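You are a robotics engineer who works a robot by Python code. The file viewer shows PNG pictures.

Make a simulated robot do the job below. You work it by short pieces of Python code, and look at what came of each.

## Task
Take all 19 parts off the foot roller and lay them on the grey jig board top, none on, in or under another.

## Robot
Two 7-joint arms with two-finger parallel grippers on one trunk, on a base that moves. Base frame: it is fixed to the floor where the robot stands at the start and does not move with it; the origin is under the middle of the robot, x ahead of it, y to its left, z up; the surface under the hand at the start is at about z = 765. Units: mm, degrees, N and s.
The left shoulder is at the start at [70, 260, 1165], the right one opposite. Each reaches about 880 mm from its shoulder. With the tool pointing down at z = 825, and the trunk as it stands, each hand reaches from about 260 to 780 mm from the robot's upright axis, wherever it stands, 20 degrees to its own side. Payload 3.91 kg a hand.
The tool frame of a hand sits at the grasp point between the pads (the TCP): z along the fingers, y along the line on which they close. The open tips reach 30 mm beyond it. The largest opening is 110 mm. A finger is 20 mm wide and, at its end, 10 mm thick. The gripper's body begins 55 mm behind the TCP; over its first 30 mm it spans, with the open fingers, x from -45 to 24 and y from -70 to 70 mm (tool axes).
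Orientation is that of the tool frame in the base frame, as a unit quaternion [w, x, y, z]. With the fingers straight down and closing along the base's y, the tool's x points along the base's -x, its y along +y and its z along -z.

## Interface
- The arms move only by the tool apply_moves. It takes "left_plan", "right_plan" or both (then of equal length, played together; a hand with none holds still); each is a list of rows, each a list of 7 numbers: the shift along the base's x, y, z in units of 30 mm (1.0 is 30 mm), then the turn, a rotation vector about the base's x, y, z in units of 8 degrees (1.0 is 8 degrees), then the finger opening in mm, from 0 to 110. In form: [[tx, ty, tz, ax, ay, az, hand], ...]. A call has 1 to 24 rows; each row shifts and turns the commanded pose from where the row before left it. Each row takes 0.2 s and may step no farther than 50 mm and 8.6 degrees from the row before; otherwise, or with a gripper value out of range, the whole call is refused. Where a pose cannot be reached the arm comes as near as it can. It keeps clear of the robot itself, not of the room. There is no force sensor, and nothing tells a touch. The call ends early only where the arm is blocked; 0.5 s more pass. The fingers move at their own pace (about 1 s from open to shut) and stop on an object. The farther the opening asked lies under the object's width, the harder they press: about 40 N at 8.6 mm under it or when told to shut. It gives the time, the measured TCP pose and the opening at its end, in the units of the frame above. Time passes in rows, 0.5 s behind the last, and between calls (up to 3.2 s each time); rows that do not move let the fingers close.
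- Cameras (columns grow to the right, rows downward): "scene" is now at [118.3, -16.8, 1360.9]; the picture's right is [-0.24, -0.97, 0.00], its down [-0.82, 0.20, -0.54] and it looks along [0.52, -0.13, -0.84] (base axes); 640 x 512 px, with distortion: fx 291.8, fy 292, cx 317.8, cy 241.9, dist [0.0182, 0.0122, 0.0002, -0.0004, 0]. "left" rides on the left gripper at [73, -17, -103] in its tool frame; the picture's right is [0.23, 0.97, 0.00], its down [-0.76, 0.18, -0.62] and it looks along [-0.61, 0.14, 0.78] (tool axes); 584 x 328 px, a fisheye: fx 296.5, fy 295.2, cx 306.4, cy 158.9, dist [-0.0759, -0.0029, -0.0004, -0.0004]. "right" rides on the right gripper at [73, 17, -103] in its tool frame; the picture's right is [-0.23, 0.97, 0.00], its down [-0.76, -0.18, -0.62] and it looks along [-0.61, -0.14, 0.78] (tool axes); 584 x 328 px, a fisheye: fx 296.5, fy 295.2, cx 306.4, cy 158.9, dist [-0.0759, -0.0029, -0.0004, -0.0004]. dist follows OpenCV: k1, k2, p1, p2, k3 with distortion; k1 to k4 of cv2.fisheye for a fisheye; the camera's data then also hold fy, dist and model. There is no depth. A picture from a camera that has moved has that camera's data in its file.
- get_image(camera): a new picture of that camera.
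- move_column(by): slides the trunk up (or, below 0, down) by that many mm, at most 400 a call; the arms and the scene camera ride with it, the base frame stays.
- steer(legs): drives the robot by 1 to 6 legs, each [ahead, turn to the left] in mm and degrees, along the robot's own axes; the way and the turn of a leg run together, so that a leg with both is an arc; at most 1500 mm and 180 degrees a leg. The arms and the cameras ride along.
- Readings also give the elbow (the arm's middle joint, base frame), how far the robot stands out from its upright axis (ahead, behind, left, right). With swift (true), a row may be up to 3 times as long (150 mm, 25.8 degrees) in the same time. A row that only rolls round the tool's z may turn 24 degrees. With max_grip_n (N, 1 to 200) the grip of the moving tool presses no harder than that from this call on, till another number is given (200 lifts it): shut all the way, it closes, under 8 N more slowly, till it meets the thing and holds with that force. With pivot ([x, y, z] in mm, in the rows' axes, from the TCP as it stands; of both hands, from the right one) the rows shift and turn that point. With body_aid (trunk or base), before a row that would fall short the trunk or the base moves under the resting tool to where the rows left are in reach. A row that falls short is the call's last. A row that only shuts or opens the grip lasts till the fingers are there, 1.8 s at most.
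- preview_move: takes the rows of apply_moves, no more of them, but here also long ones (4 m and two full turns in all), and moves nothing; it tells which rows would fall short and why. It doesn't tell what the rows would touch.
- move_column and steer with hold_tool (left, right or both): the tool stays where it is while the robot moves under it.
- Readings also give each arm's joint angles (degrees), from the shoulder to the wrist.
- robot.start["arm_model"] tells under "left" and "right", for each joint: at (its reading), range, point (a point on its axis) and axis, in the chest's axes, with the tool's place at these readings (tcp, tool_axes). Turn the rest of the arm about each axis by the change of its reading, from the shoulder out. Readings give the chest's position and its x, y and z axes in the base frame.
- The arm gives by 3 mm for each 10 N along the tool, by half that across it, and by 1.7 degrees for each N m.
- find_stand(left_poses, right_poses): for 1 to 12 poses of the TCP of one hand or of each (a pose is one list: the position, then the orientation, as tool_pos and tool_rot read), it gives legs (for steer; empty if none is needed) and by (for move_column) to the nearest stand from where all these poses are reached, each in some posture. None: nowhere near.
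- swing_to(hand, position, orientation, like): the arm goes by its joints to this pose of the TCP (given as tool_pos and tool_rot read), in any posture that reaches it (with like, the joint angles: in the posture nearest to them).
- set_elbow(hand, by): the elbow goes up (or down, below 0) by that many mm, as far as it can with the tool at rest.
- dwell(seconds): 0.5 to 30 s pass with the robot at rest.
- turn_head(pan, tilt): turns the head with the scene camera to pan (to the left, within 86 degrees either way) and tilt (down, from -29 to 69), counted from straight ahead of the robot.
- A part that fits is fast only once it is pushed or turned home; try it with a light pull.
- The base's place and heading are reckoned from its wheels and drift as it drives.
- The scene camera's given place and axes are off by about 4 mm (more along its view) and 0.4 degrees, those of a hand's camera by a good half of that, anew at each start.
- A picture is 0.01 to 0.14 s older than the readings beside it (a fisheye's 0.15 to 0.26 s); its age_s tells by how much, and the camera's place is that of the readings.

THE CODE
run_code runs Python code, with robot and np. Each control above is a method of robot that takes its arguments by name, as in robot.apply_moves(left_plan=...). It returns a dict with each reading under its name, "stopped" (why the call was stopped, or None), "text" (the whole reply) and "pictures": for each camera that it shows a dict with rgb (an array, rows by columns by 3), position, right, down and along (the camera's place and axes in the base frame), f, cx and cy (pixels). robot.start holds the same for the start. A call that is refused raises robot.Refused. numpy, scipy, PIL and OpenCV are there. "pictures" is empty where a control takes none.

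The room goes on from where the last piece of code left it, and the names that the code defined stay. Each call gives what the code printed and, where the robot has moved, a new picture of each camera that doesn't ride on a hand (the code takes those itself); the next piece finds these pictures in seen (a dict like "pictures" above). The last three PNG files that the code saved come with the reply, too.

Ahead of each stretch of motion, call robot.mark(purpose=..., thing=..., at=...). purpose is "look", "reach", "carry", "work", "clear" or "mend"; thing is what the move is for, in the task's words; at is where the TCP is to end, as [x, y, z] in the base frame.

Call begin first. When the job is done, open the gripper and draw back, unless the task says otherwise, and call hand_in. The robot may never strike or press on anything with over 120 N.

Request:
begin()

```text
The code runs in /workdir/runs/start0.
t: 0.0
left_tool_pos: [369.3, 115.0, 1214.7]
left_tool_rot: [0.0, 0.0, 1.0, 0.0]
left_gripper_width: 109.9
left_joint angles: [143.1, 19.6, -94.2, 115.2, -79.1, 51.0, -171.1]
left_elbow: [292.9, 357.0, 1460.6]
right_tool_pos: [344.5, -175.9, 1169.1]
right_tool_rot: [0.001, 0.0, 1.0, 0.001]
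right_gripper_width: 110.1
right_joint angles: [137.3, 30.5, -88.4, 131.0, -79.8, 47.2, -164.4]
right_elbow: [301.1, -425.2, 1416.2]
trunk travel left (down, up): [-675.0, 265.0]
robot x, y, heading: [-1.7, 2.6, 0.2]
stands out: [417.0, 284.0, 416.0, 488.0]
chest position: [0.3, -0.3, 1164.7]
chest axes: [[1.0, 0.0, -0.0001], [0.0, 1.0, 0.0], [0.0001, 0.0, 1.0]]
head pan, tilt: [-13.8, 57.4]
at 0 s; pictures: scene
```

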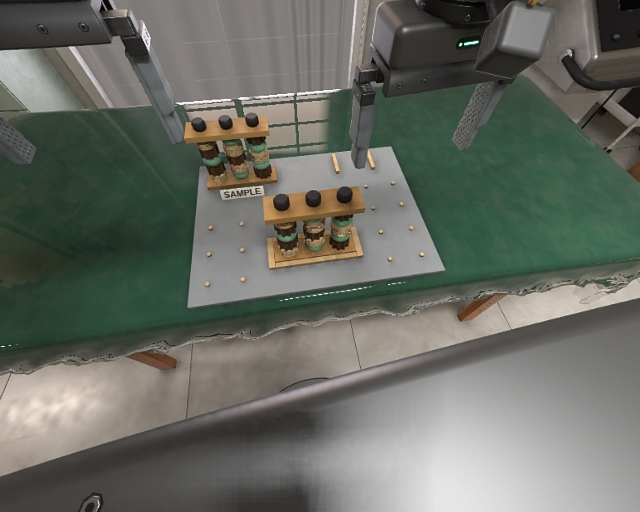

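```python
import numpy as np, cv2
from PIL import Image
print(robot.start.keys())
for k,v in robot.start.items():
    if k not in('pictures',): print(k, v)
P={}
for c in ['scene','left','right']:
    r=robot.get_image(camera=c)
    p=r['pictures'][c]; P[c]=p
    print({k:v for k,v in p.items() if k!='rgb'})
im=P['scene']['rgb']
Image.fromarray(im[90:330,160:470]).resize((1550,1200),Image.LANCZOS).save('s.png')
Image.fromarray(P['left']['rgb']).resize((1168,656),Image.LANCZOS).save('l.png')
Image.fromarray(P['right']['rgb']).resize((1168,656),Image.LANCZOS).save('r.png')
```

```text
dict_keys(['stopped', 'text', 't', 'left_tool_pos', 'left_tool_rot', 'left_gripper_width', 'left_joint angles', 'left_elbow', 'right_tool_pos', 'right_tool_rot', 'right_gripper_width', 'right_joint angles', 'right_elbow', 'trunk travel left (down, up)', 'robot x, y, heading', 'stands out', 'chest position', 'chest axes', 'head pan, tilt', 'pictures', 'arm_model'])
stopped None
text t: 0.0
left_tool_pos: [369.3, 115.0, 1214.7]
left_tool_rot: [0.0, 0.0, 1.0, 0.0]
left_gripper_width: 109.9
left_joint angles: [143.1, 19.6, -94.2, 115.2, -79.1, 51.0, -171.1]
left_elbow: [292.9, 357.0, 1460.6]
right_tool_pos: [344.5, -175.9, 1169.1]
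right_tool_rot: [0.001, 0.0, 1.0, 0.001]
right_gripper_width: 110.1
right_joint angles: [137.3, 30.5, -88.4, 131.0, -79.8, 47.2, -164.4]
right_elbow: [301.1, -425.2, 1416.2]
trunk travel left (down, up): [-675.0, 265.0]
robot x, y, heading: [-1.7, 2.6, 0.2]
stands out: [417.0, 284.0, 416.0, 488.0]
chest position: [0.3, -0.3, 1164.7]
chest axes: [[1.0, 0.0, -0.0001], [0.0, 1.0, 0.0], [0.0001, 0.0, 1.0]]
head pan, tilt: [-13.8, 57.4]
t 0.0
left_tool_pos [369.3, 115.0, 1214.7]
left_tool_rot [0.0, 0.0, 1.0, 0.0]
left_gripper_width 109.9
left_joint angles [143.1, 19.6, -94.2, 115.2, -79.1, 51.0, -171.1]
left_elbow [292.9, 357.0, 1460.6]
right_tool_pos [344.5, -175.9, 1169.1]
right_tool_rot [0.001, 0.0, 1.0, 0.001]
right_gripper_width 110.1
right_joint angles [137.3, 30.5, -88.4, 131.0, -79.8, 47.2, -164.4]
right_elbow [301.1, -425.2, 1416.2]
trunk travel left (down, up) [-675.0, 265.0]
robot x, y, heading [-1.7, 2.6, 0.2]
stands out [417.0, 284.0, 416.0, 488.0]
chest position [0.3, -0.3, 1164.7]
chest axes [[1.0, 0.0, -0.0001], [0.0, 1.0, 0.0], [0.0001, 0.0, 1.0]]
head pan, tilt [-13.8, 57.4]
arm_model {'left': {'at': [143.11, 19.56, -94.19, 115.19, -79.13, 51.01, -171.13], 'range': [[-66.0, 170.0], [-23.0, 147.0], [-147.0, 147.0], [2.0, 144.0], [-84.0, 84.0], [-115.0, 115.0], [-172.0, 172.0]], 'point': [[69.8, 187.8, 0.1], [69.8, 260.2, 0.1], [134.0, 298.2, 85.6], [291.9, 357.7, 292.2], [309.6, 124.3, 288.8], [369.2, 115.0, 240.0], [369.2, 115.0, 185.0]], 'axis': [[0.0, -1.0, 0.0], [-0.7999, 0.0, 0.6001], [-0.5655, -0.3348, -0.7537], [0.7831, 0.0688, -0.6181], [-0.6219, 0.0969, -0.7771], [0.1541, 0.9881, 0.0], [0.0002, 0.0, 1.0]], 'slides': [False, False, False, False, False, False, False], 'tcp': [369.1, 115.0, 50.0], 'tool_axes': [[-1.0, -0.0002, 0.0002], [-0.0002, 1.0, 0.0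], [-0.0002, 0.0, -1.0]]}, 'right': {'at': [137.29, 30.55, -88.36, 131.0, -79.76, 47.2, -164.41], 'range': [[-66.0, 170.0], [-23.0, 147.0], [-147.0, 147.0], [2.0, 144.0], [-84.0, 84.0], [-115.0, 115.0], [-172.0, 172.0]], 'point': [[69.8, -187.7, 0.1], [69.8, -260.1, 0.1], [136.1, -317.8, 71.9], [300.9, -425.7, 251.8], [288.9, -191.9, 247.0], [343.8, -176.5, 194.5], [343.9, -176.4, 139.5]], 'axis': [[0.0, -1.0, 0.0], [0.7349, 0.0, -0.6782], [0.5841, -0.5082, 0.6329], [-0.7444, -0.0246, 0.6672], [0.6531, 0.1812, 0.7353], [-0.269, 0.9631, 0.0017], [0.0017, 0.0022, -1.0]], 'slides': [False, False, False, False, False, False, False], 'tcp': [344.1, -176.1, 4.5], 'tool_axes': [[-1.0, -0.0003, -0.0017], [-0.0003, 1.0, 0.0022], [0.0017, 0.0022, -1.0]]}}
{'position': array([ 118.3,  -16.8, 1360.9]), 'right': array([-0.2393, -0.971 ,  0.    ]), 'down': array([-0.8183,  0.2017, -0.5382]), 'along': array([ 0.5226, -0.1288, -0.8428]), 'f': 291.8, 'cx': 317.8, 'cy': 241.9, 'fy': 292.0, 'dist': array([ 0.0182,  0.0122,  0.0002, -0.0004,  0.    ]), 'model': 'radial', 'age_s': 0.044}
{'position': array([ 296.6,   98.7, 1316.7]), 'right': array([-0.2266,  0.974 ,  0.001 ]), 'down': array([0.7624, 0.1767, 0.6224]), 'along': array([ 0.6061,  0.1418, -0.7827]), 'f': 296.5, 'cx': 306.4, 'cy': 158.9, 'fy': 295.2, 'dist': array([-0.0759, -0.0029, -0.0004, -0.0004]), 'model': 'fisheye', 'age_s': 0.229}
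{'position': array([ 271.8, -161. , 1271.3]), 'right': array([0.2267, 0.974 , 0.0025]), 'down': array([ 0.7606, -0.1786,  0.6242]), 'along': array([ 0.6084, -0.1396, -0.7813]), 'f': 296.5, 'cx': 306.4, 'cy': 158.9, 'fy': 295.2, 'dist': array([-0.0759, -0.0029, -0.0004, -0.0004]), 'model': 'fisheye', 'age_s': 0.178}
at 0 s; pictures: s.png, l.png, r.png
```

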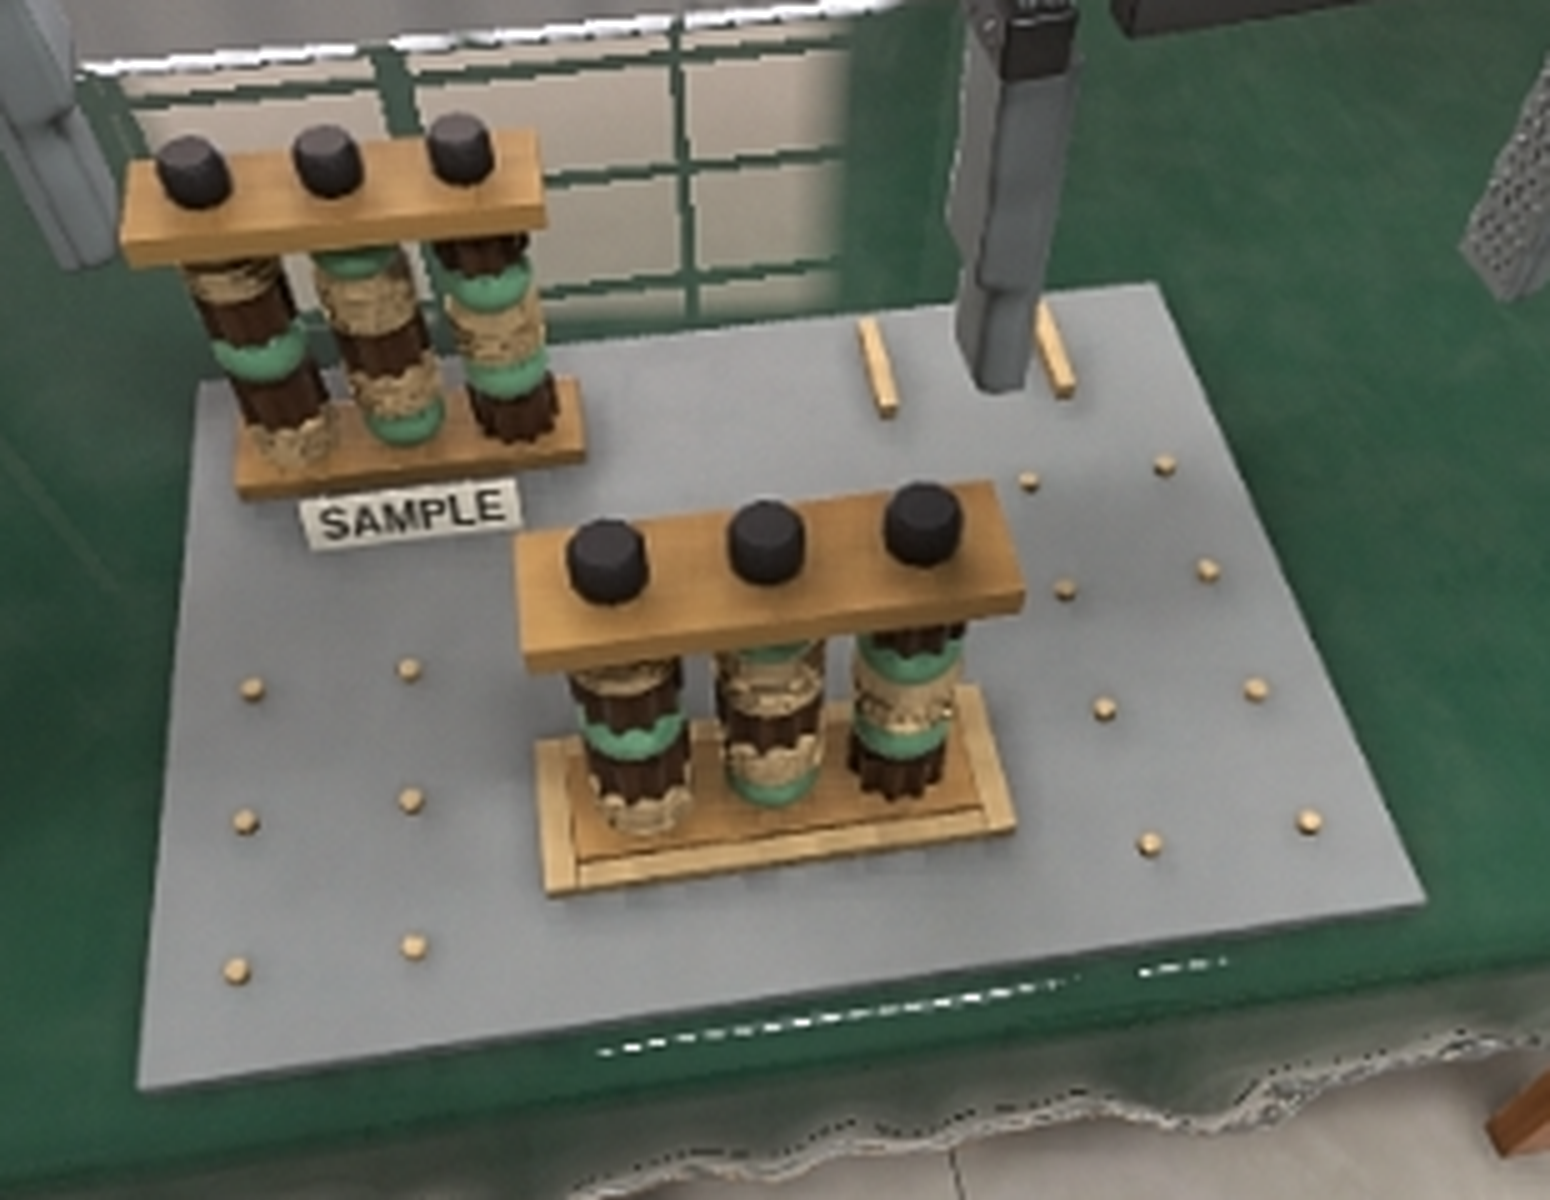

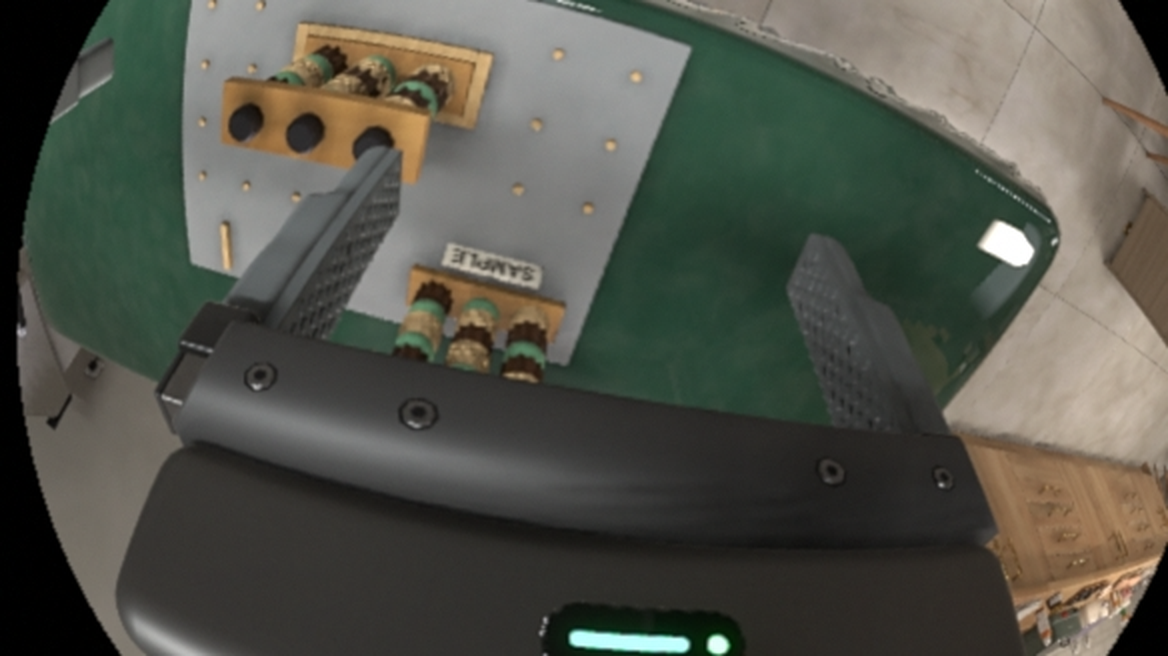

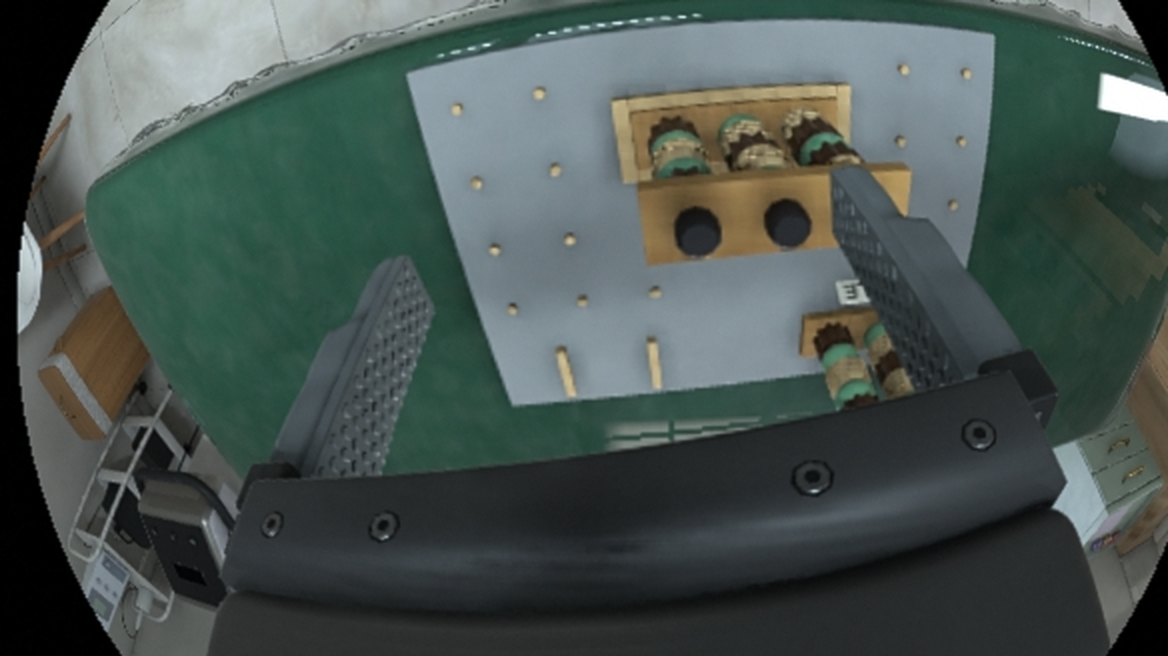

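```python
def cam_R(p): return np.array([p['right'],p['down'],p['along']],float)
def project(p,X):
    X=np.atleast_2d(np.array(X,float)); c=(X-p['position'])@cam_R(p).T
    d=p['dist']
    if p['model']=='fisheye':
        r=np.hypot(c[:,0],c[:,1]); th=np.arctan2(r,c[:,2])
        td=th*(1+d[0]*th**2+d[1]*th**4+d[2]*th**6+d[3]*th**8)
        s=td/np.maximum(r,1e-9); x=c[:,0]*s;y=c[:,1]*s
    else:
        a=c[:,0]/c[:,2];b=c[:,1]/c[:,2];r2=a*a+b*b
        k=1+d[0]*r2+d[1]*r2**2+d[4]*r2**3
        x=a*k+2*d[2]*a*b+d[3]*(r2+2*a*a); y=b*k+d[2]*(r2+2*b*b)+2*d[3]*a*b
    return np.stack([p['f']*x+p['cx'],p['fy']*y+p['cy']],1)
def ray(p,uv):
    K=np.array([[p['f'],0,p['cx']],[0,p['fy'],p['cy']],[0,0,1]])
    pt=np.array(uv,float).reshape(-1,1,2)
    if p['model']=='fisheye': n=cv2.fisheye.undistortPoints(pt,K,np.array(p['dist'],float))
    else: n=cv2.undistortPoints(pt,K,np.array(p['dist'],float))
    n=n.reshape(-1,2); v=np.c_[n,np.ones(len(n))]@cam_R(p)
    return v/np.linalg.norm(v,axis=1,keepdims=True)
def onz(p,uv,z):
    v=ray(p,uv); t=(z-p['position'][2])/v[:,2]
    return p['position']+v*t[:,None]
def tri(obs):
    A=np.zeros((3,3));b=np.zeros(3)
    for p,uv in obs:
        v=ray(p,uv)[0];M=np.eye(3)-np.outer(v,v);A+=M;b+=M@p['position']
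    X=np.linalg.solve(A,b)
    return X,[np.round(project(p,X)[0]-np.array(uv),1) for p,uv in obs]
def crop(p,x0,y0,x1,y1,s,name,pts=None,grid=True):
    im=cv2.resize(p['rgb'][y0:y1,x0:x1],None,fx=s,fy=s,interpolation=cv2.INTER_CUBIC).copy()
    if grid:
        for x in range((x0+19)//20*20,x1,20):
            X=int((x-x0+.5)*s);cv2.line(im,(X,0),(X,8),(255,255,0),1);cv2.putText(im,str(x),(X-12,22),0,.45,(255,255,0),1)
        for y in range((y0+19)//20*20,y1,20):
            Y=int((y-y0+.5)*s);cv2.line(im,(0,Y),(8,Y),(255,255,0),1);cv2.putText(im,str(y),(10,Y+4),0,.45,(255,255,0),1)
    if pts is not None:
        for u,v in project(p,pts):
            cv2.circle(im,(int((u-x0+.5)*s),int((v-y0+.5)*s)),2,(255,0,0),-1)
    Image.fromarray(im).save(name)
def avgimg(c,n=6):
    ims=[]
    for i in range(n):
        p=robot.get_image(camera=c)['pictures'][c]; ims.append(p['rgb'].astype(float))
    p=dict(p);p['rgb']=np.clip(np.mean(ims,0),0,255).astype(np.uint8);return p
for c in ['scene','left','right']: P[c]=avgimg(c)
P0=dict(P)
crop(P['scene'],250,175,380,280,10,'s.png')
crop(P['right'],290,30,470,150,8,'r.png')
crop(P['left'],90,0,260,110,8,'l.png')
```

```text
at 0 s; pictures: s.png, r.png, l.png
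```

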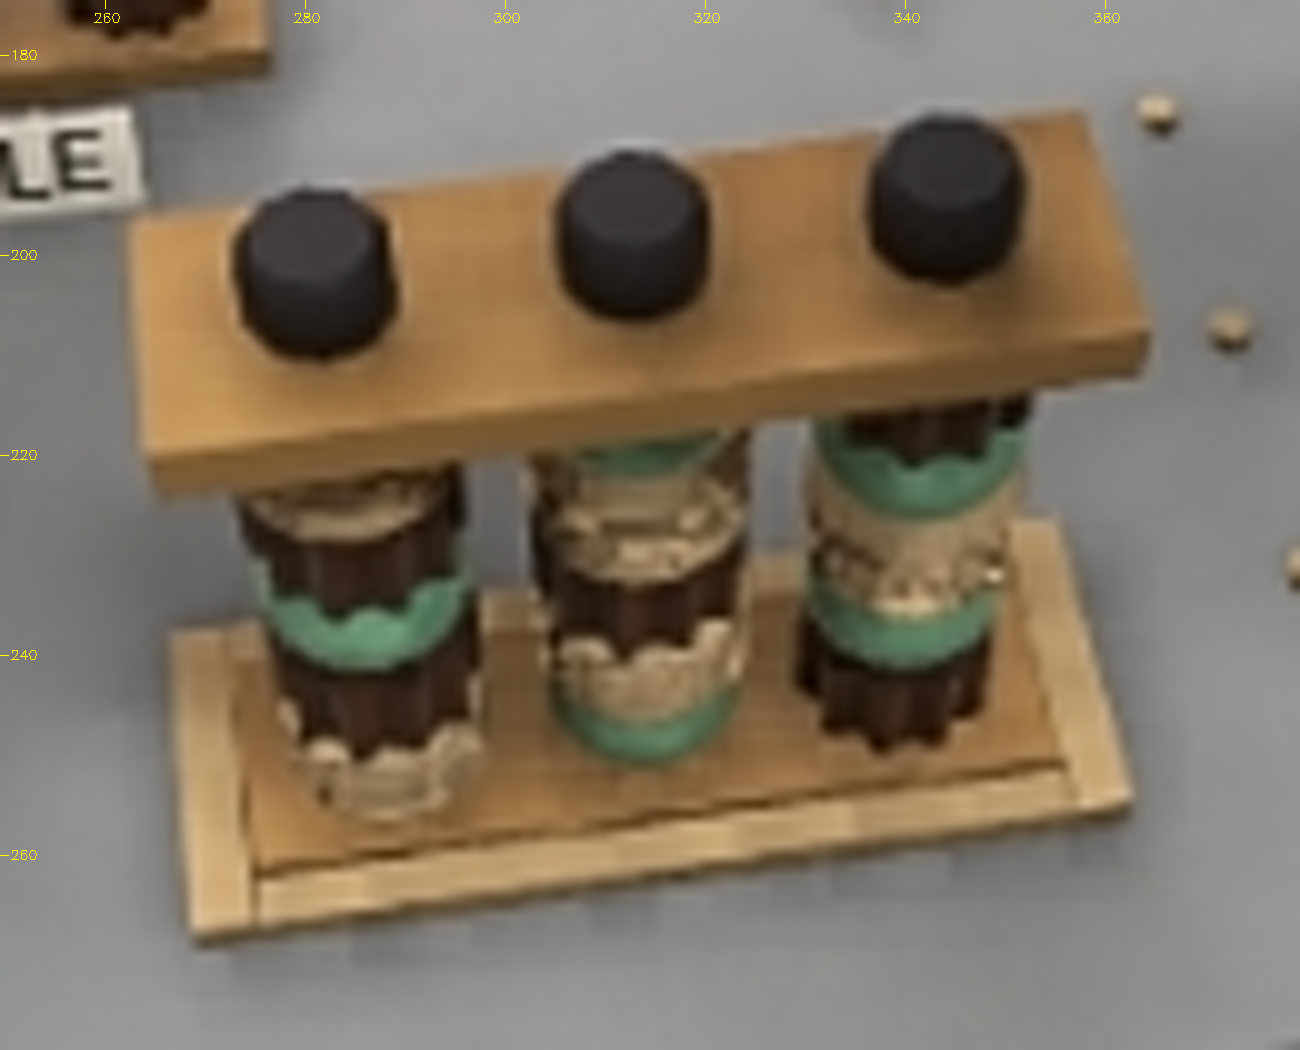

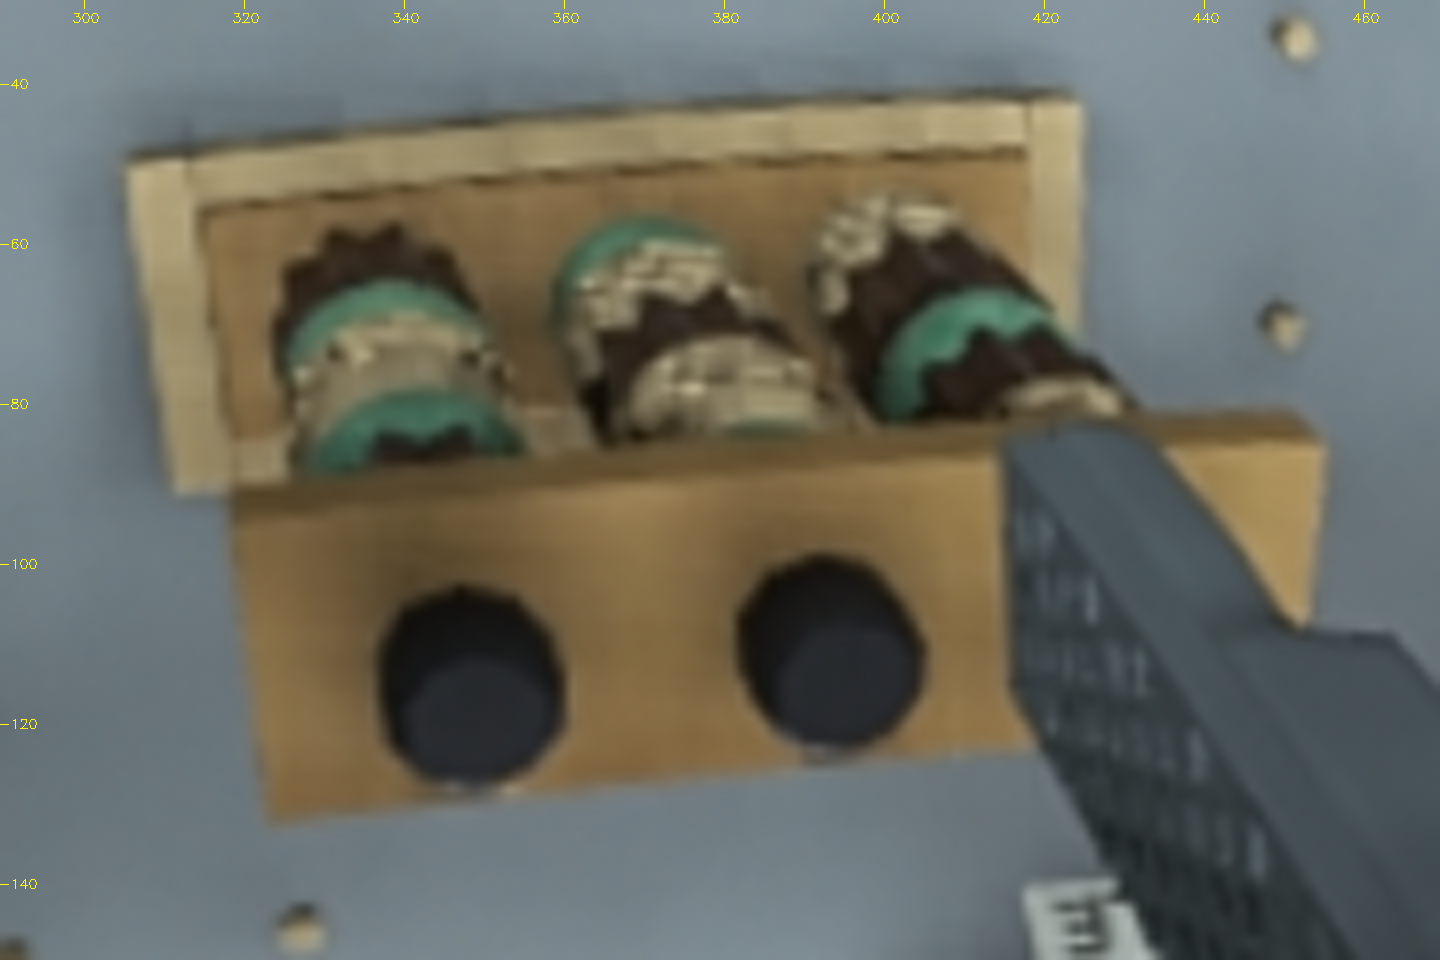

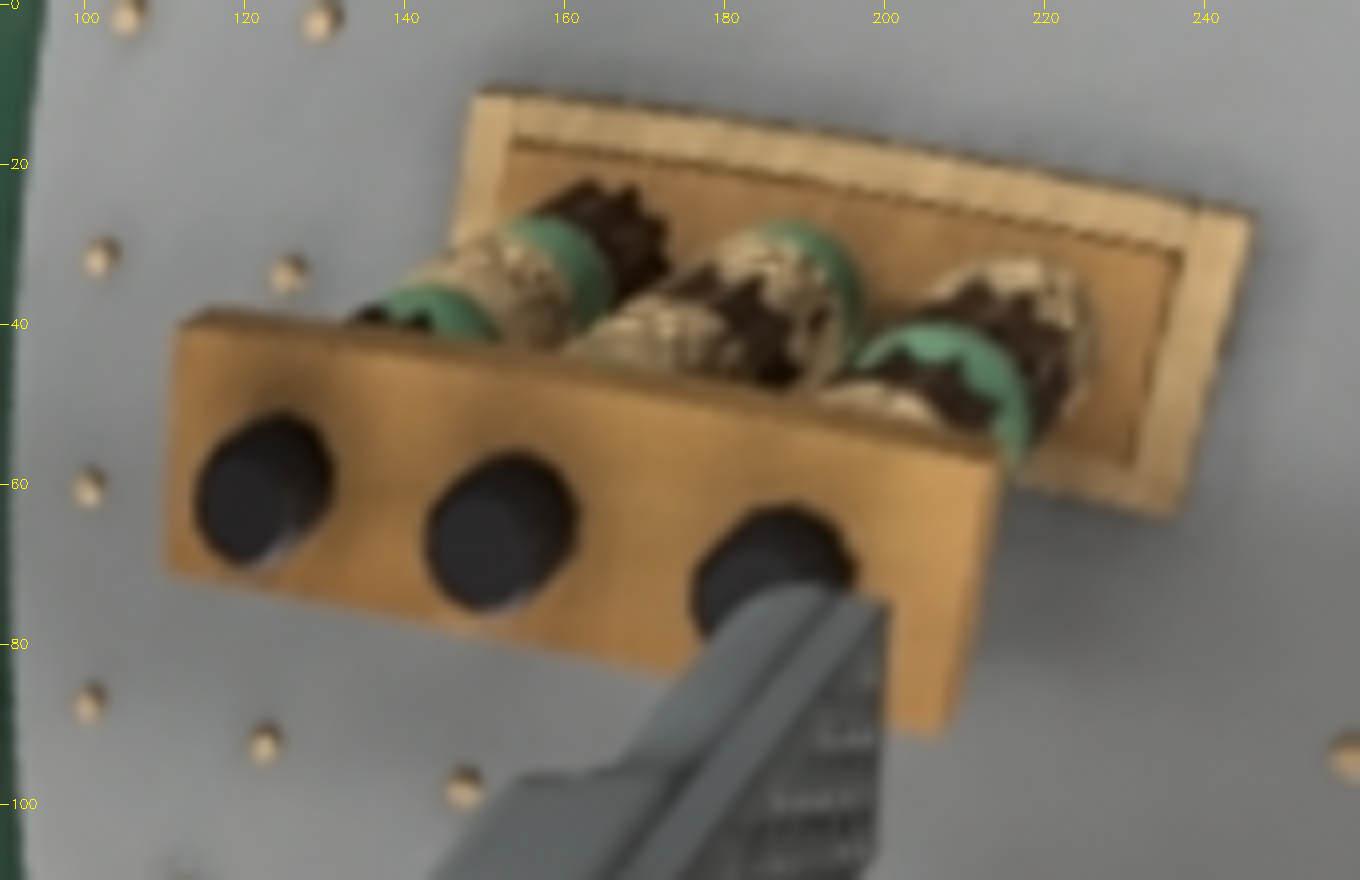

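```python
S=lambda X,Y:(P0['scene'],(250+X/10-.5,175+Y/10-.5))
R=lambda X,Y:(P0['right'],(290+X/8-.5,30+Y/8-.5))
L=lambda X,Y:(P0['left'],(90+X/8-.5,0+Y/8-.5))
pts={'bar_nr':[S(1150,330),R(232,520),L(178,328)],'bar_fr':[S(1085,108),R(268,825),L(165,572)],
'bar_nl':[S(147,460),R(1326,440),L(1000,462)],'bar_fl':[S(130,218),L(942,740)],
'fr_nr':[S(1132,797),R(127,168),L(476,95)],'fr_nl':[S(195,935),R(1082,100),L(1255,218)],'fr_fr':[S(1055,518),R(175,495)],'fr_fl':[S(168,632),L(1175,518)],
'capR':[S(947,157),R(478,720),L(245,510)],'capM':[S(632,192),R(850,685),L(478,555)]}
for k,o in pts.items():
    X,e=tri(o);print(k,X.round(1),e)
S2=lambda X,Y:(P0['scene'],(160+X/5-.5,90+Y/5-.5))
R2=lambda X,Y:(P0['right'],(X/2-.5,Y/2-.5))
L2=lambda X,Y:(P0['left'],(X/2-.5,Y/2-.5))
pts2={'b_nl':[S2(138,1088),R2(995,35),L2(691,47)],'b_nr':[S2(1427,902),R2(407,74)],'b_fr':[S2(1157,283),R2(513,405),L2(191,262)],'b_fl':[S2(198,383),L2(569,365)],
'p1':[S2(237,970),R2(966,73),L2(636,76)],'p2':[S2(413,946),R2(903,69),L2(559,54)],'p3':[S2(246,821),R2(962,141),L2(611,145)],'p4':[S2(411,799),R2(901,141),L2(537,124)],
'p5':[S2(253,688),R2(953,205),L2(588,208)],'p6':[S2(409,668),L2(518,189)],
'q1':[S2(1309,821),R2(457,108),L2(212,4)],'q2':[S2(1150,843),R2(540,93),L2(260,5)],'q3':[S2(1255,689),R2(476,183),L2(205,64)],'q4':[S2(1104,708),R2(555,170),L2(252,68)],
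'q5':[S2(1208,570),R2(494,250),L2(202,122)],'q6':[S2(1065,589),R2(570,240)],'q7':[S2(1165,465),R2(513,309),L2(202,176)],'q8':[S2(1029,481),R2(583,301),L2(246,186)],'q9':[R2(655,293),L2(296,197)],
'rail1n':[S2(888,403),R2(652,344)],'rail1f':[S2(866,320),R2(657,388)],'rail2n':[S2(1065,385),R2(561,353),L2(224,224)],'rail2f':[R2(572,396),L2(228,268)]}
T={}
for k,o in pts2.items():
    X,e=tri(o);T[k]=X;print(k,X.round(1),e)
```

```text
bar_nr [ 431.  -182.   939.6] [array([-0.4,  0.6]), array([-0.1, -1.8]), array([-1.1,  1.9])]
bar_fr [ 486.5 -187.5  940.3] [array([-0.3,  0.5]), array([-0.1, -2.6]), array([-1.2,  2.4])]
bar_nl [445.5   2.4 941.5] [array([-0.6,  0. ]), array([-0.4, -2.6]), array([-1.4,  2.2])]
bar_fl [497.9  -2.7 944.8] [array([-0.5,  0.8]), array([-1. ,  0.8])]
fr_nr [ 417.8 -195.5  784. ] [array([-0.3,  0.6]), array([ 0. , -1.2]), array([-1. ,  1.5])]
fr_nl [434.   17.1 786.6] [array([-0.4, -0. ]), array([-0.3, -1.7]), array([-0.8,  1.5])]
fr_fr [ 501.5 -204.4  779.8] [array([-0.2, -0.2]), array([-0.3, -0.3])]
fr_fl [507.7  11.  795.3] [array([-0.4,  0.5]), array([-0.7,  0.4])]
capR [ 462.1 -150.5  960.4] [array([-0.4,  1. ]), array([ 0.1, -2.2]), array([-1.6,  2.6])]
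capM [465.3 -92.1 964. ] [array([-0.4,  0.7]), array([-0. , -2.2]), array([-1.4,  2.4])]
b_nl [388.6 192.5 782. ] [array([ 0.1, -0.5]), array([-0.3, -1.5]), array([-0.1,  1.2])]
b_nr [ 345.  -369.1  766.7] [array([-0.3, -0.1]), array([-0.3, -0.1])]
b_fr [ 756.1 -398.9  776.5] [array([-0.1,  0.6]), array([ 0.3, -1.8]), array([-1. ,  1.9])]
b_fl [786.1 155.5 793.2] [array([-0.5,  0.7]), array([-0.8,  0.5])]
p1 [430.  150.4 784.2] [array([0.3, 0. ]), array([ 0.1, -1.3]), array([-0.4,  1.4])]
p2 [424.4  76.8 781.5] [array([0.3, 0.1]), array([ 0.2, -1.4]), array([-0.5,  1.5])]
p3 [504.1 143.8 784.9] [array([ 0. , -0.1]), array([-0. , -1.3]), array([-0.5,  1.3])]
p4 [498.3  69.9 783.3] [array([0.2, 0.2]), array([ 0.1, -1.4]), array([-0.6,  1.6])]
p5 [579.  136.9 783.8] [array([0.3, 0.2]), array([ 0.2, -1.5]), array([-0.5,  1.7])]
p6 [563.9  63.1 794.5] [array([-0.4,  0.5]), array([-0.7,  0.4])]
q1 [ 390.1 -329.6  775.9] [array([-0.1,  0.9]), array([ 0.3, -0.6]), array([-1. ,  1.2])]
q2 [ 396.2 -253.5  778.2] [array([-0.2,  0.7]), array([ 0.1, -1.1]), array([-0.9,  1.5])]
q3 [ 466.  -336.6  775.7] [array([0.1, 0.7]), array([ 0.4, -1.4]), array([-1. ,  1.7])]
q4 [ 471.6 -260.1  777.8] [array([0.1, 0.8]), array([ 0.5, -1.6]), array([-1.1,  2. ])]
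q5 [ 541.6 -343.8  775.5] [array([0.2, 0.8]), array([ 0.6, -1.4]), array([-1. ,  1.9])]
q6 [ 554.3 -270.1  770.5] [array([-0.1, -0.1]), array([-0.2, -0.2])]
q7 [ 614.1 -347.8  778.8] [array([0.1, 0.6]), array([ 0.4, -1.5]), array([-0.9,  1.8])]
q8 [ 621.3 -273.   778.5] [array([0.2, 0.5]), array([ 0.4, -1.6]), array([-0.9,  1.8])]
q9 [ 628.8 -199.1  775.5] [array([ 0.1, -2.1]), array([-0.7,  1.8])]
rail1n [ 702.4 -216.6  775.1] [array([-0.1, -0.2]), array([-0.1, -0.2])]
rail1f [ 776.2 -224.2  771.3] [array([-0.1, -0.2]), array([-0.1, -0.3])]
rail2n [ 676.1 -311.6  788. ] [array([0.3, 0.6]), array([ 0.6, -2.2]), array([-1.1,  2.4])]
rail2f [ 749.6 -321.3  781. ] [array([ 0.2, -2.4]), array([-0.9,  2. ])]
at 0 s; pictures: none, as the robot has not moved
```

```python
from scipy.spatial.transform import Rotation as Rot
from scipy.optimize import least_squares
def topview(p,z,x0=320,x1=820,y0=-440,y1=240,s=2):
    xs=np.arange(x1,x0,-1/s);ys=np.arange(y1,y0,-1/s)
    Xg,Yg=np.meshgrid(xs,ys,indexing='ij')
    uv=project(p,np.c_[Xg.ravel(),Yg.ravel(),np.full(Xg.size,z)]).astype(np.float32)
    im=cv2.remap(p['rgb'],uv[:,0].reshape(Xg.shape),uv[:,1].reshape(Xg.shape),cv2.INTER_CUBIC)
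    for x in range(int(np.ceil(x0/50)*50),x1,50):
        r=int((x1-x)*s);cv2.line(im,(0,r),(12,r),(255,255,0),1);cv2.putText(im,str(x),(14,r+4),0,.45,(255,255,0),1)
    for y in range(int(np.ceil(y0/50)*50),y1,50):
        c=int((y1-y)*s);cv2.line(im,(c,0),(c,12),(255,255,0),1);cv2.putText(im,str(y),(c-14,26),0,.45,(255,255,0),1)
    return im
Image.fromarray(topview(P0['scene'],770)).save('t1.png')
Image.fromarray(topview(P0['right'],770)).save('t2.png')
crop(P0['scene'],330,0,570,180,6,'g.png')
```

```text
at 0 s; pictures: t1.png, t2.png, g.png
```

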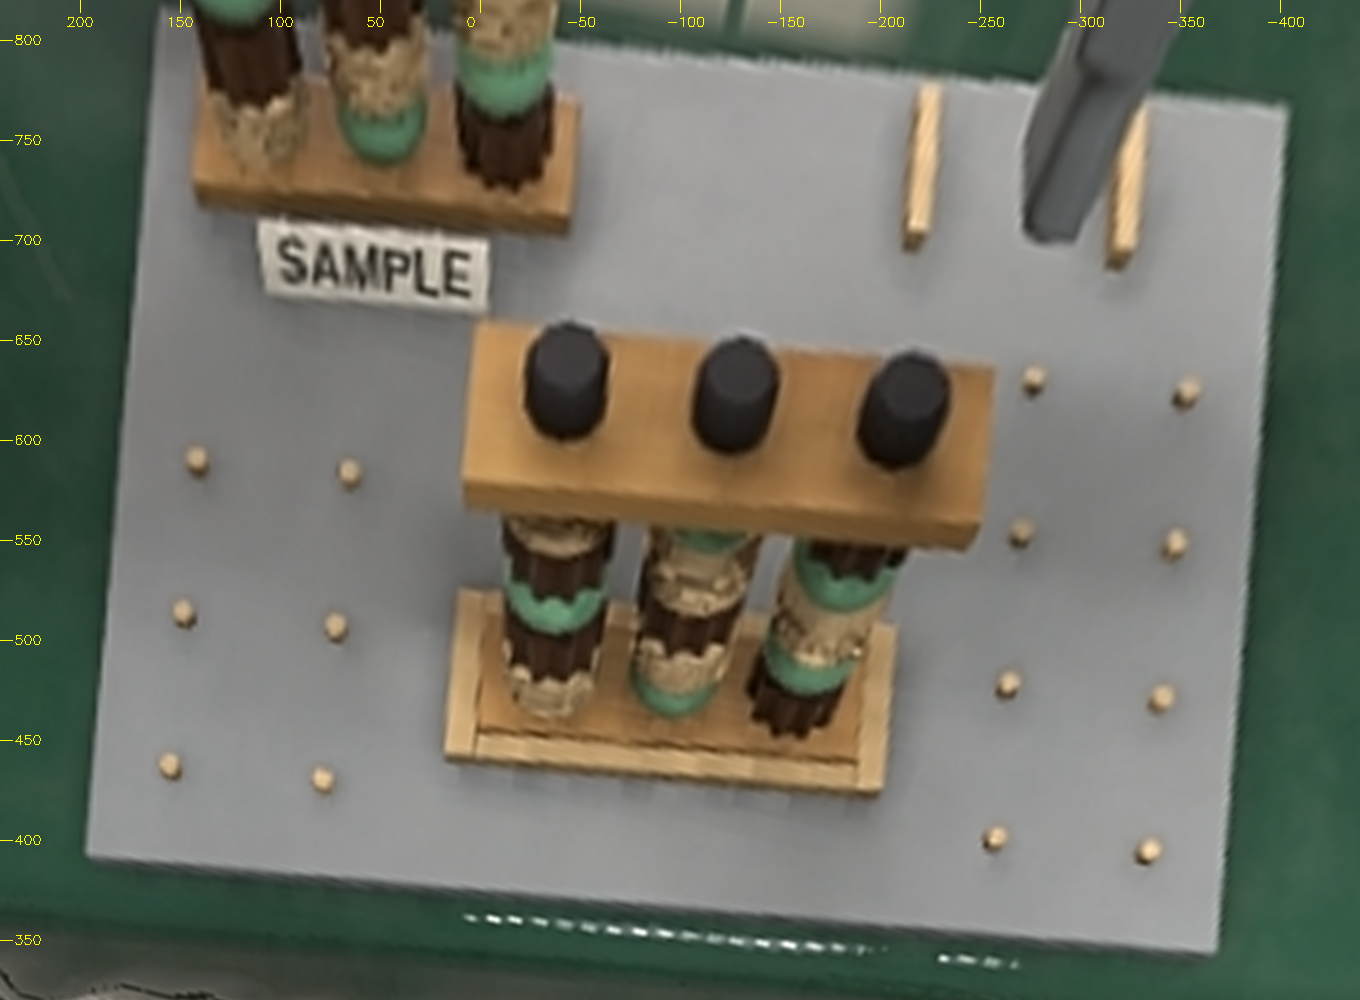

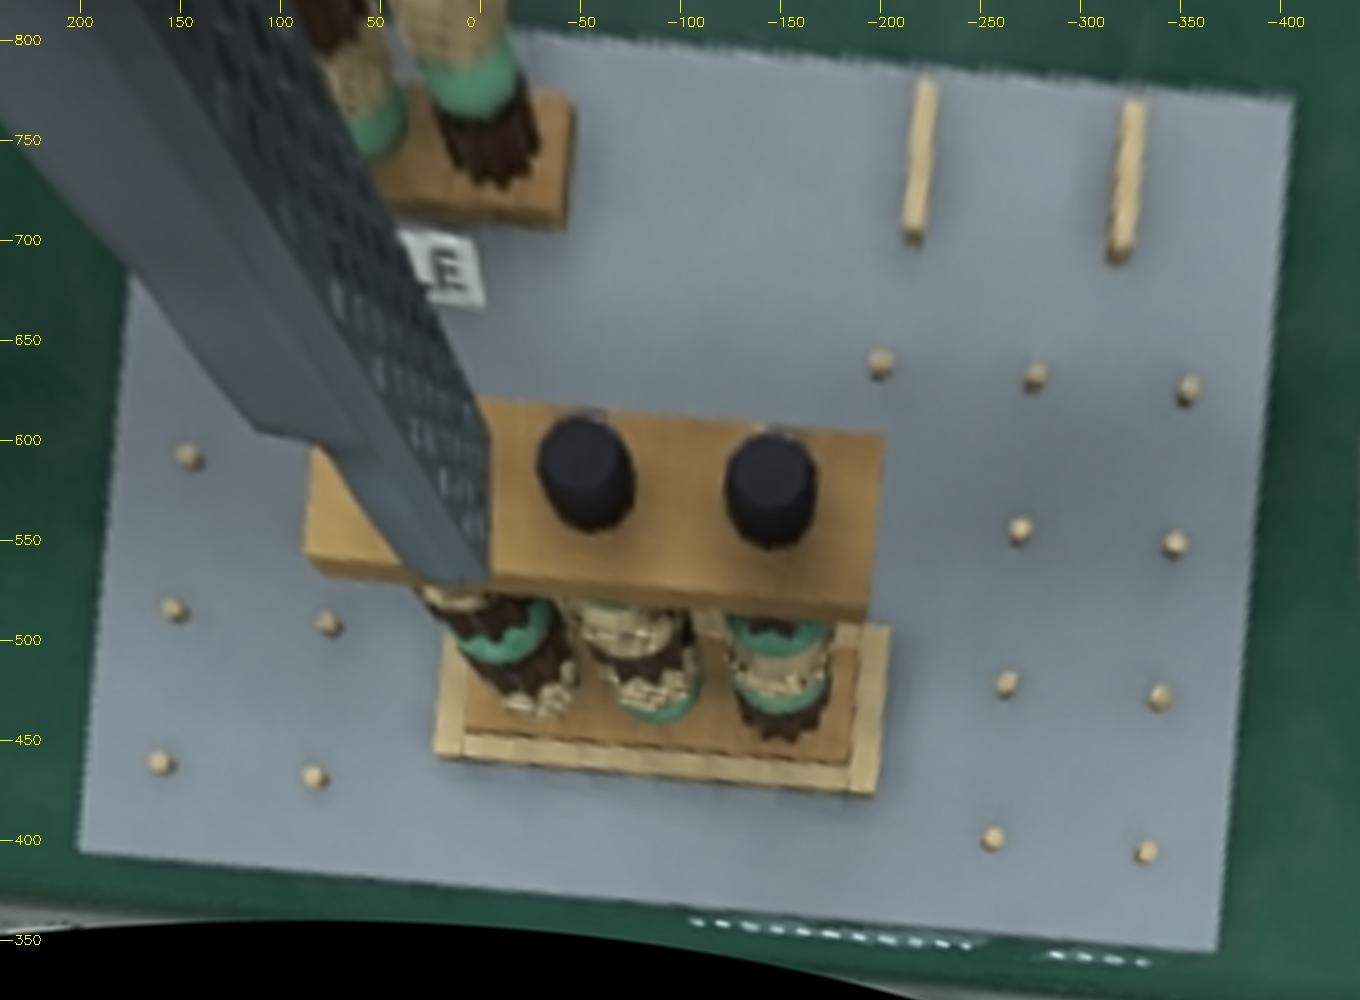

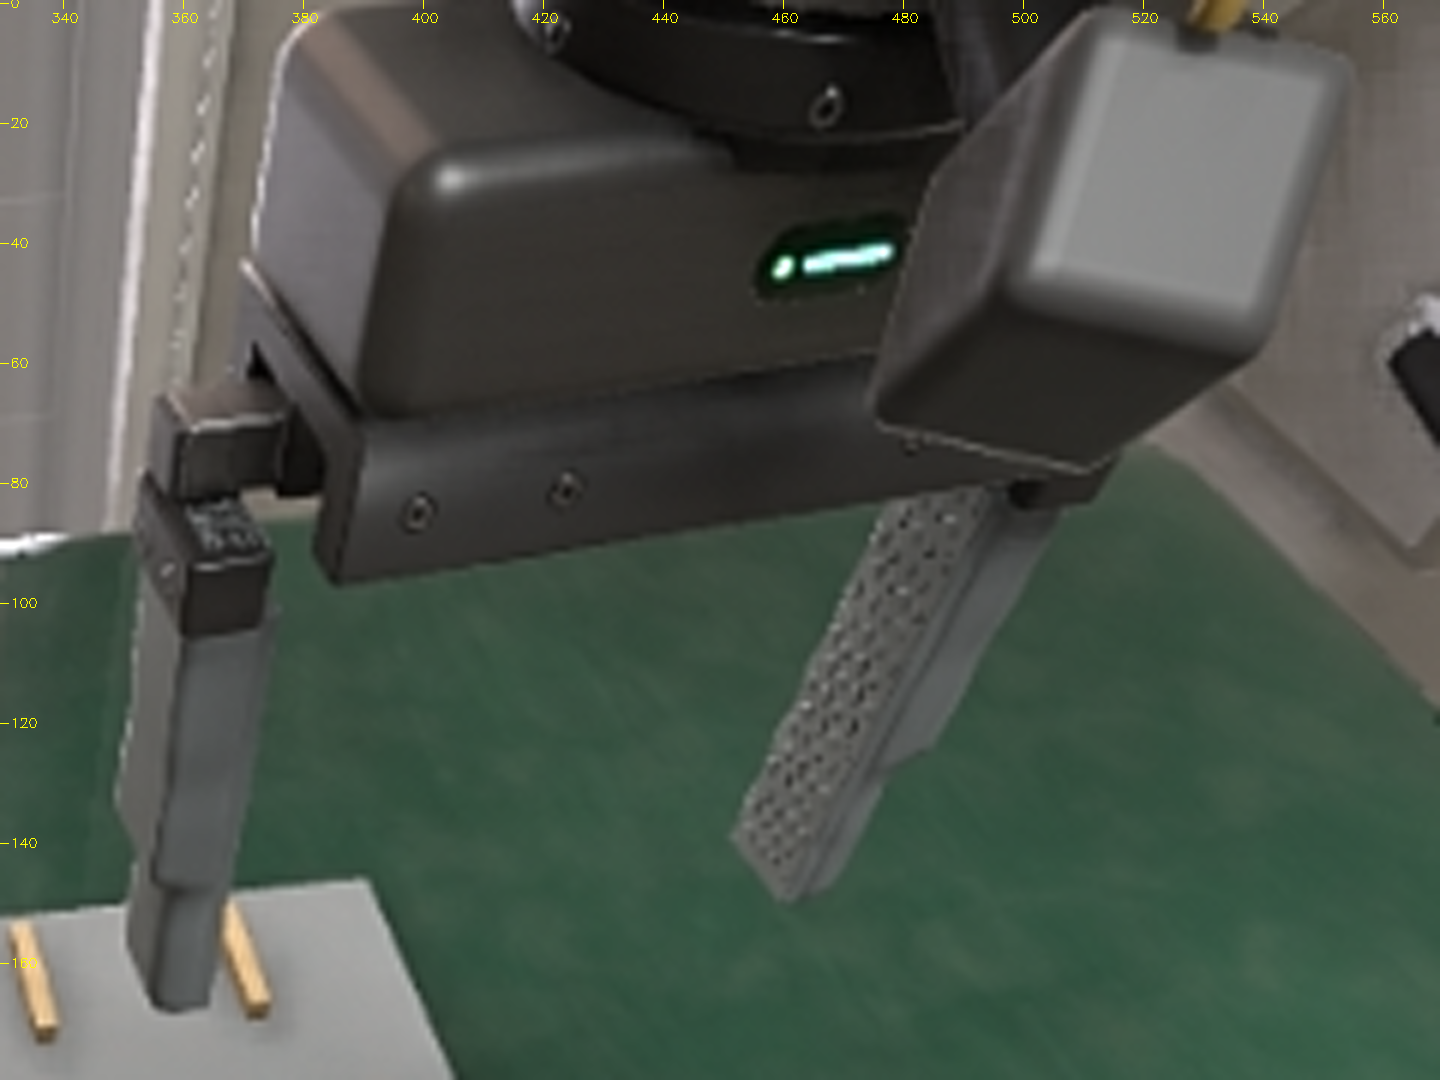

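```python
ang=np.radians(-4.9); O=np.array([466.,-93.,0]); 
def frame():
    global e1,e2
    e1=np.array([np.cos(ang),np.sin(ang),0]); e2=np.array([-np.sin(ang),np.cos(ang),0])
frame(); ez=np.array([0,0,1.])
def B(a,b,z): return O+a*e1+b*e2+z*ez
def toB(X): d=np.array(X)-O; return np.stack([d@e1,d@e2,d[...,2]],-1)
def ori(phi,th):
    # heading phi (deg, from e1 to the left), tilt th from the vertical; camera ahead / on top
    h=np.cos(np.radians(phi))*e1+np.sin(np.radians(phi))*e2; t=np.radians(th)
    z=np.sin(t)*h-np.cos(t)*ez; x=np.cos(t)*h+np.sin(t)*ez
    return Rot.from_matrix(np.c_[x,np.cross(z,x),z])
def q2r(q): return Rot.from_quat([q[1],q[2],q[3],q[0]])
def r2q(r): q=r.as_quat(); return [q[3],q[0],q[1],q[2]]
st=robot.start
def prev(hand,way,start=None):
    p=np.array(st[hand+'_tool_pos']);r=q2r(st[hand+'_tool_rot']);rows=[]
    for P_,R_ in way:
        rows.append(list((P_-p)/30)+list((R_*r.inv()).as_rotvec(degrees=True)/8)+[60]);p,r=P_,R_
    try: return robot.preview_move(**{hand+'_plan':rows})['text']
    except robot.Refused as e: return 'REF '+str(e)
print(prev('right',[(B(0,-59,1000),ori(90,0)),(B(0,-59,975),ori(90,0)),(B(190,-20,1000),ori(90,0)),(B(190,-20,800),ori(90,0)),(B(120,0,800),ori(90,0))]))
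for phi in (70,90):
  print(phi,prev('right',[(B(0,-71,1000),ori(phi,50)),(B(0,-71,815),ori(phi,50)),(B(0,-71,1000),ori(phi,50)),(B(192,-215,1000),ori(phi,50)),(B(192,-215,800),ori(phi,50)),(B(-68,-215,800),ori(phi,50))]))
  print(phi,prev('left',[(B(0,71,1000),ori(-phi,50)),(B(0,71,815),ori(-phi,50)),(B(0,71,1000),ori(-phi,50)),(B(140,215,1000),ori(-phi,50)),(B(140,215,800),ori(-phi,50)),(B(-68,215,800),ori(-phi,50))]))
print(prev('right',[(B(0,-71,1000),ori(70,50)),(B(-12,0,1000),ori(10,50)),(B(-12,0,815),ori(10,50)),(B(-80,0,1000),ori(10,50)),(B(-80,0,800),ori(10,50)),(B(-80,-130,800),ori(10,50)),(B(-80,130,800),ori(10,50))]))
```

```text
every row is in reach
70 every row is in reach
70 every row is in reach
90 every row is in reach
90 every row is in reach
right hand would fall short: row 2, 3, 4, 5, 6, 7 (row 2: joint 3, 4 at its end (1 is at the shoulder); short by 41.0 mm and 34.0 degrees; another posture of the arm reaches the last pose; with body_aid the robot looks for a place from which the rows are in reach)
at 0 s; pictures: scene
```

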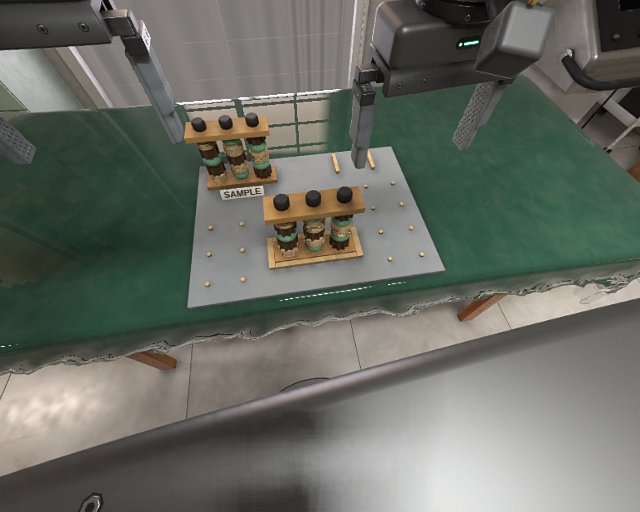

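```python
AM=robot.start['arm_model']
def fk(hand,q,chest=None):
    m=AM[hand];Rm=np.eye(3);t=np.zeros(3);pts=[]
    for i in range(7):
        pts.append(Rm@np.array(m['point'][i])+t)
        Ri=Rot.from_rotvec(np.array(m['axis'][i])*np.radians(q[i]-m['at'][i])).as_matrix();p=np.array(m['point'][i])
        t=Rm@(p-Ri@p)+t;Rm=Rm@Ri
    c=np.array(st['chest position']) if chest is None else chest
    return Rm@np.array(m['tcp'])+t+c,Rm@np.array(m['tool_axes']).T,np.array(pts)+c
def ik(hand,P_,R_,q0,chest=None):
    lo,hi=np.array(AM[hand]['range']).T
    def f(q):
        p,Rm,_=fk(hand,q,chest)
        return np.r_[p-P_,3*Rot.from_matrix(Rm@R_.as_matrix().T).as_rotvec(degrees=True),0.02*(q-q0),0.3*np.maximum(0,15-np.minimum(q-lo,hi-q))*0.3]
    s=least_squares(f,np.clip(q0,lo+.1,hi-.1),bounds=(lo,hi))
    return s.x,np.linalg.norm(s.fun[:6])
for hand,phis in (('right',(20,30,40)),('left',(0,-10,-20,-30))):
  for phi in phis:
    s=1 if hand=='right' else -1
    way=[(B(0,-71*s,1000),ori(70*s,50)),(B(-12,0,1000),ori(phi,50)),(B(-12,0,815),ori(phi,50)),(B(-12,0,1000),ori(phi,50)),(B(-80,0,1000),ori(phi,50)),(B(-80,0,800),ori(phi,50)),(B(-80,-130,800),ori(phi,50)),(B(-80,130,800),ori(phi,50))]
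    print(hand,phi,prev(hand,way))
    q=np.array(AM[hand]['at'])
    if phi in(20,-20):
      for P_,R_ in way:
        q,e=ik(hand,P_,R_,q);print('   ',q.round(),round(e,1),fk(hand,q)[2][3].round())
```

```text
right 20 right hand would fall short: row 2, 3, 4, 5, 6, 7, 8 (row 2: joint 3, 4 at its end (1 is at the shoulder); short by 33.0 mm and 23.0 degrees; another posture of the arm reaches the last pose; with body_aid the robot looks for a place from which the rows are in reach)
    [ 96.  59. -96. 134. -37.  -7. -83.] 0.0 [ 292. -568. 1184.]
    [ 141.  -18. -147.  144.  -35.  -50.   35.] 2.4 [ 315. -129. 1424.]
    [  94.  -15. -147.  128.  -84.  -68.   60.] 2.8 [ 432. -146. 1165.]
    [ 141.  -18. -147.  144.  -35.  -50.   36.] 2.4 [ 315. -128. 1424.]
    [ 149.  -23. -138.  144.  -33.  -33.   42.] 45.4 [ 266.  -93. 1444.]
    [  93.  -21. -147.  134.  -84.  -63.   67.] 31.0 [ 417. -107. 1158.]
    [  78.   30. -135.  143.  -58.  -96.   -4.] 0.1 [ 398. -428. 1072.]
    [  42.    8.  -86.  119.  -35. -100.  -71.] 0.1 [ 324. -285.  883.]
right 30 right hand would fall short: row 2, 4, 5, 6, 7, 8 (row 2: joint 3, 4 at its end (1 is at the shoulder); short by 21.0 mm and 12.0 degrees; another posture of the arm reaches the last pose; with body_aid the robot looks for a place from which the rows are in reach)
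right 40 right hand would fall short: row 5, 6 (row 5: joint 3, 4 at its end (1 is at the shoulder); short by 67.0 mm and 0.0 degrees; another posture of the arm reaches the last pose; with body_aid the robot looks for a place from which the rows are in reach)
left 0 left hand would fall short: row 2, 3, 4, 5, 6, 7, 8 (row 2: the arm would meet the robot's body; short by 9.0 mm and 8.0 degrees; another posture of the arm reaches the last pose; with body_aid the robot looks for a place from which the rows are in reach)
left -10 left hand would fall short: row 3, 4, 5, 6, 7, 8 (row 3: joint 2, 5 at its end (1 is at the shoulder); short by 116.0 mm and 0.0 degrees; another posture of the arm reaches the last pose; with body_aid the robot looks for a place from which the rows are in reach)
left -20 left hand would fall short: row 5, 6, 7, 8 (row 5: the arm would meet the robot's body; short by 24.0 mm and 0.0 degrees; another posture of the arm reaches the last pose; with body_aid the robot looks for a place from which the rows are in reach)
    [ 91.  28. -89. 121. -42. -13. -77.] 0.0 [ 419.  410. 1171.]
    [ 119.  -16. -110.  121.  -72.  -36.   26.] 0.1 [ 387.  129. 1327.]
    [  85.  -15. -120.  106.  -71.  -62.   10.] 0.0 [ 427.  138. 1119.]
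    [ 119.  -16. -110.  121.  -72.  -36.   26.] 0.0 [ 387.  129. 1327.]
    [ 121.  -23. -104.  132.  -84.  -33.   46.] 4.9 [ 362.   84. 1333.]
    [  84.  -23. -126.  113.  -84.  -63.   33.] 12.5 [ 405.   89. 1111.]
    [ 48. -20. -88.  89. -71. -90. -38.] 0.1 [326. 102. 933.]
    [ 40.  22. -76. 131. -64. -87. -56.] 0.0 [307. 377. 892.]
left -30 every row is in reach
at 0 s; pictures: scene
```

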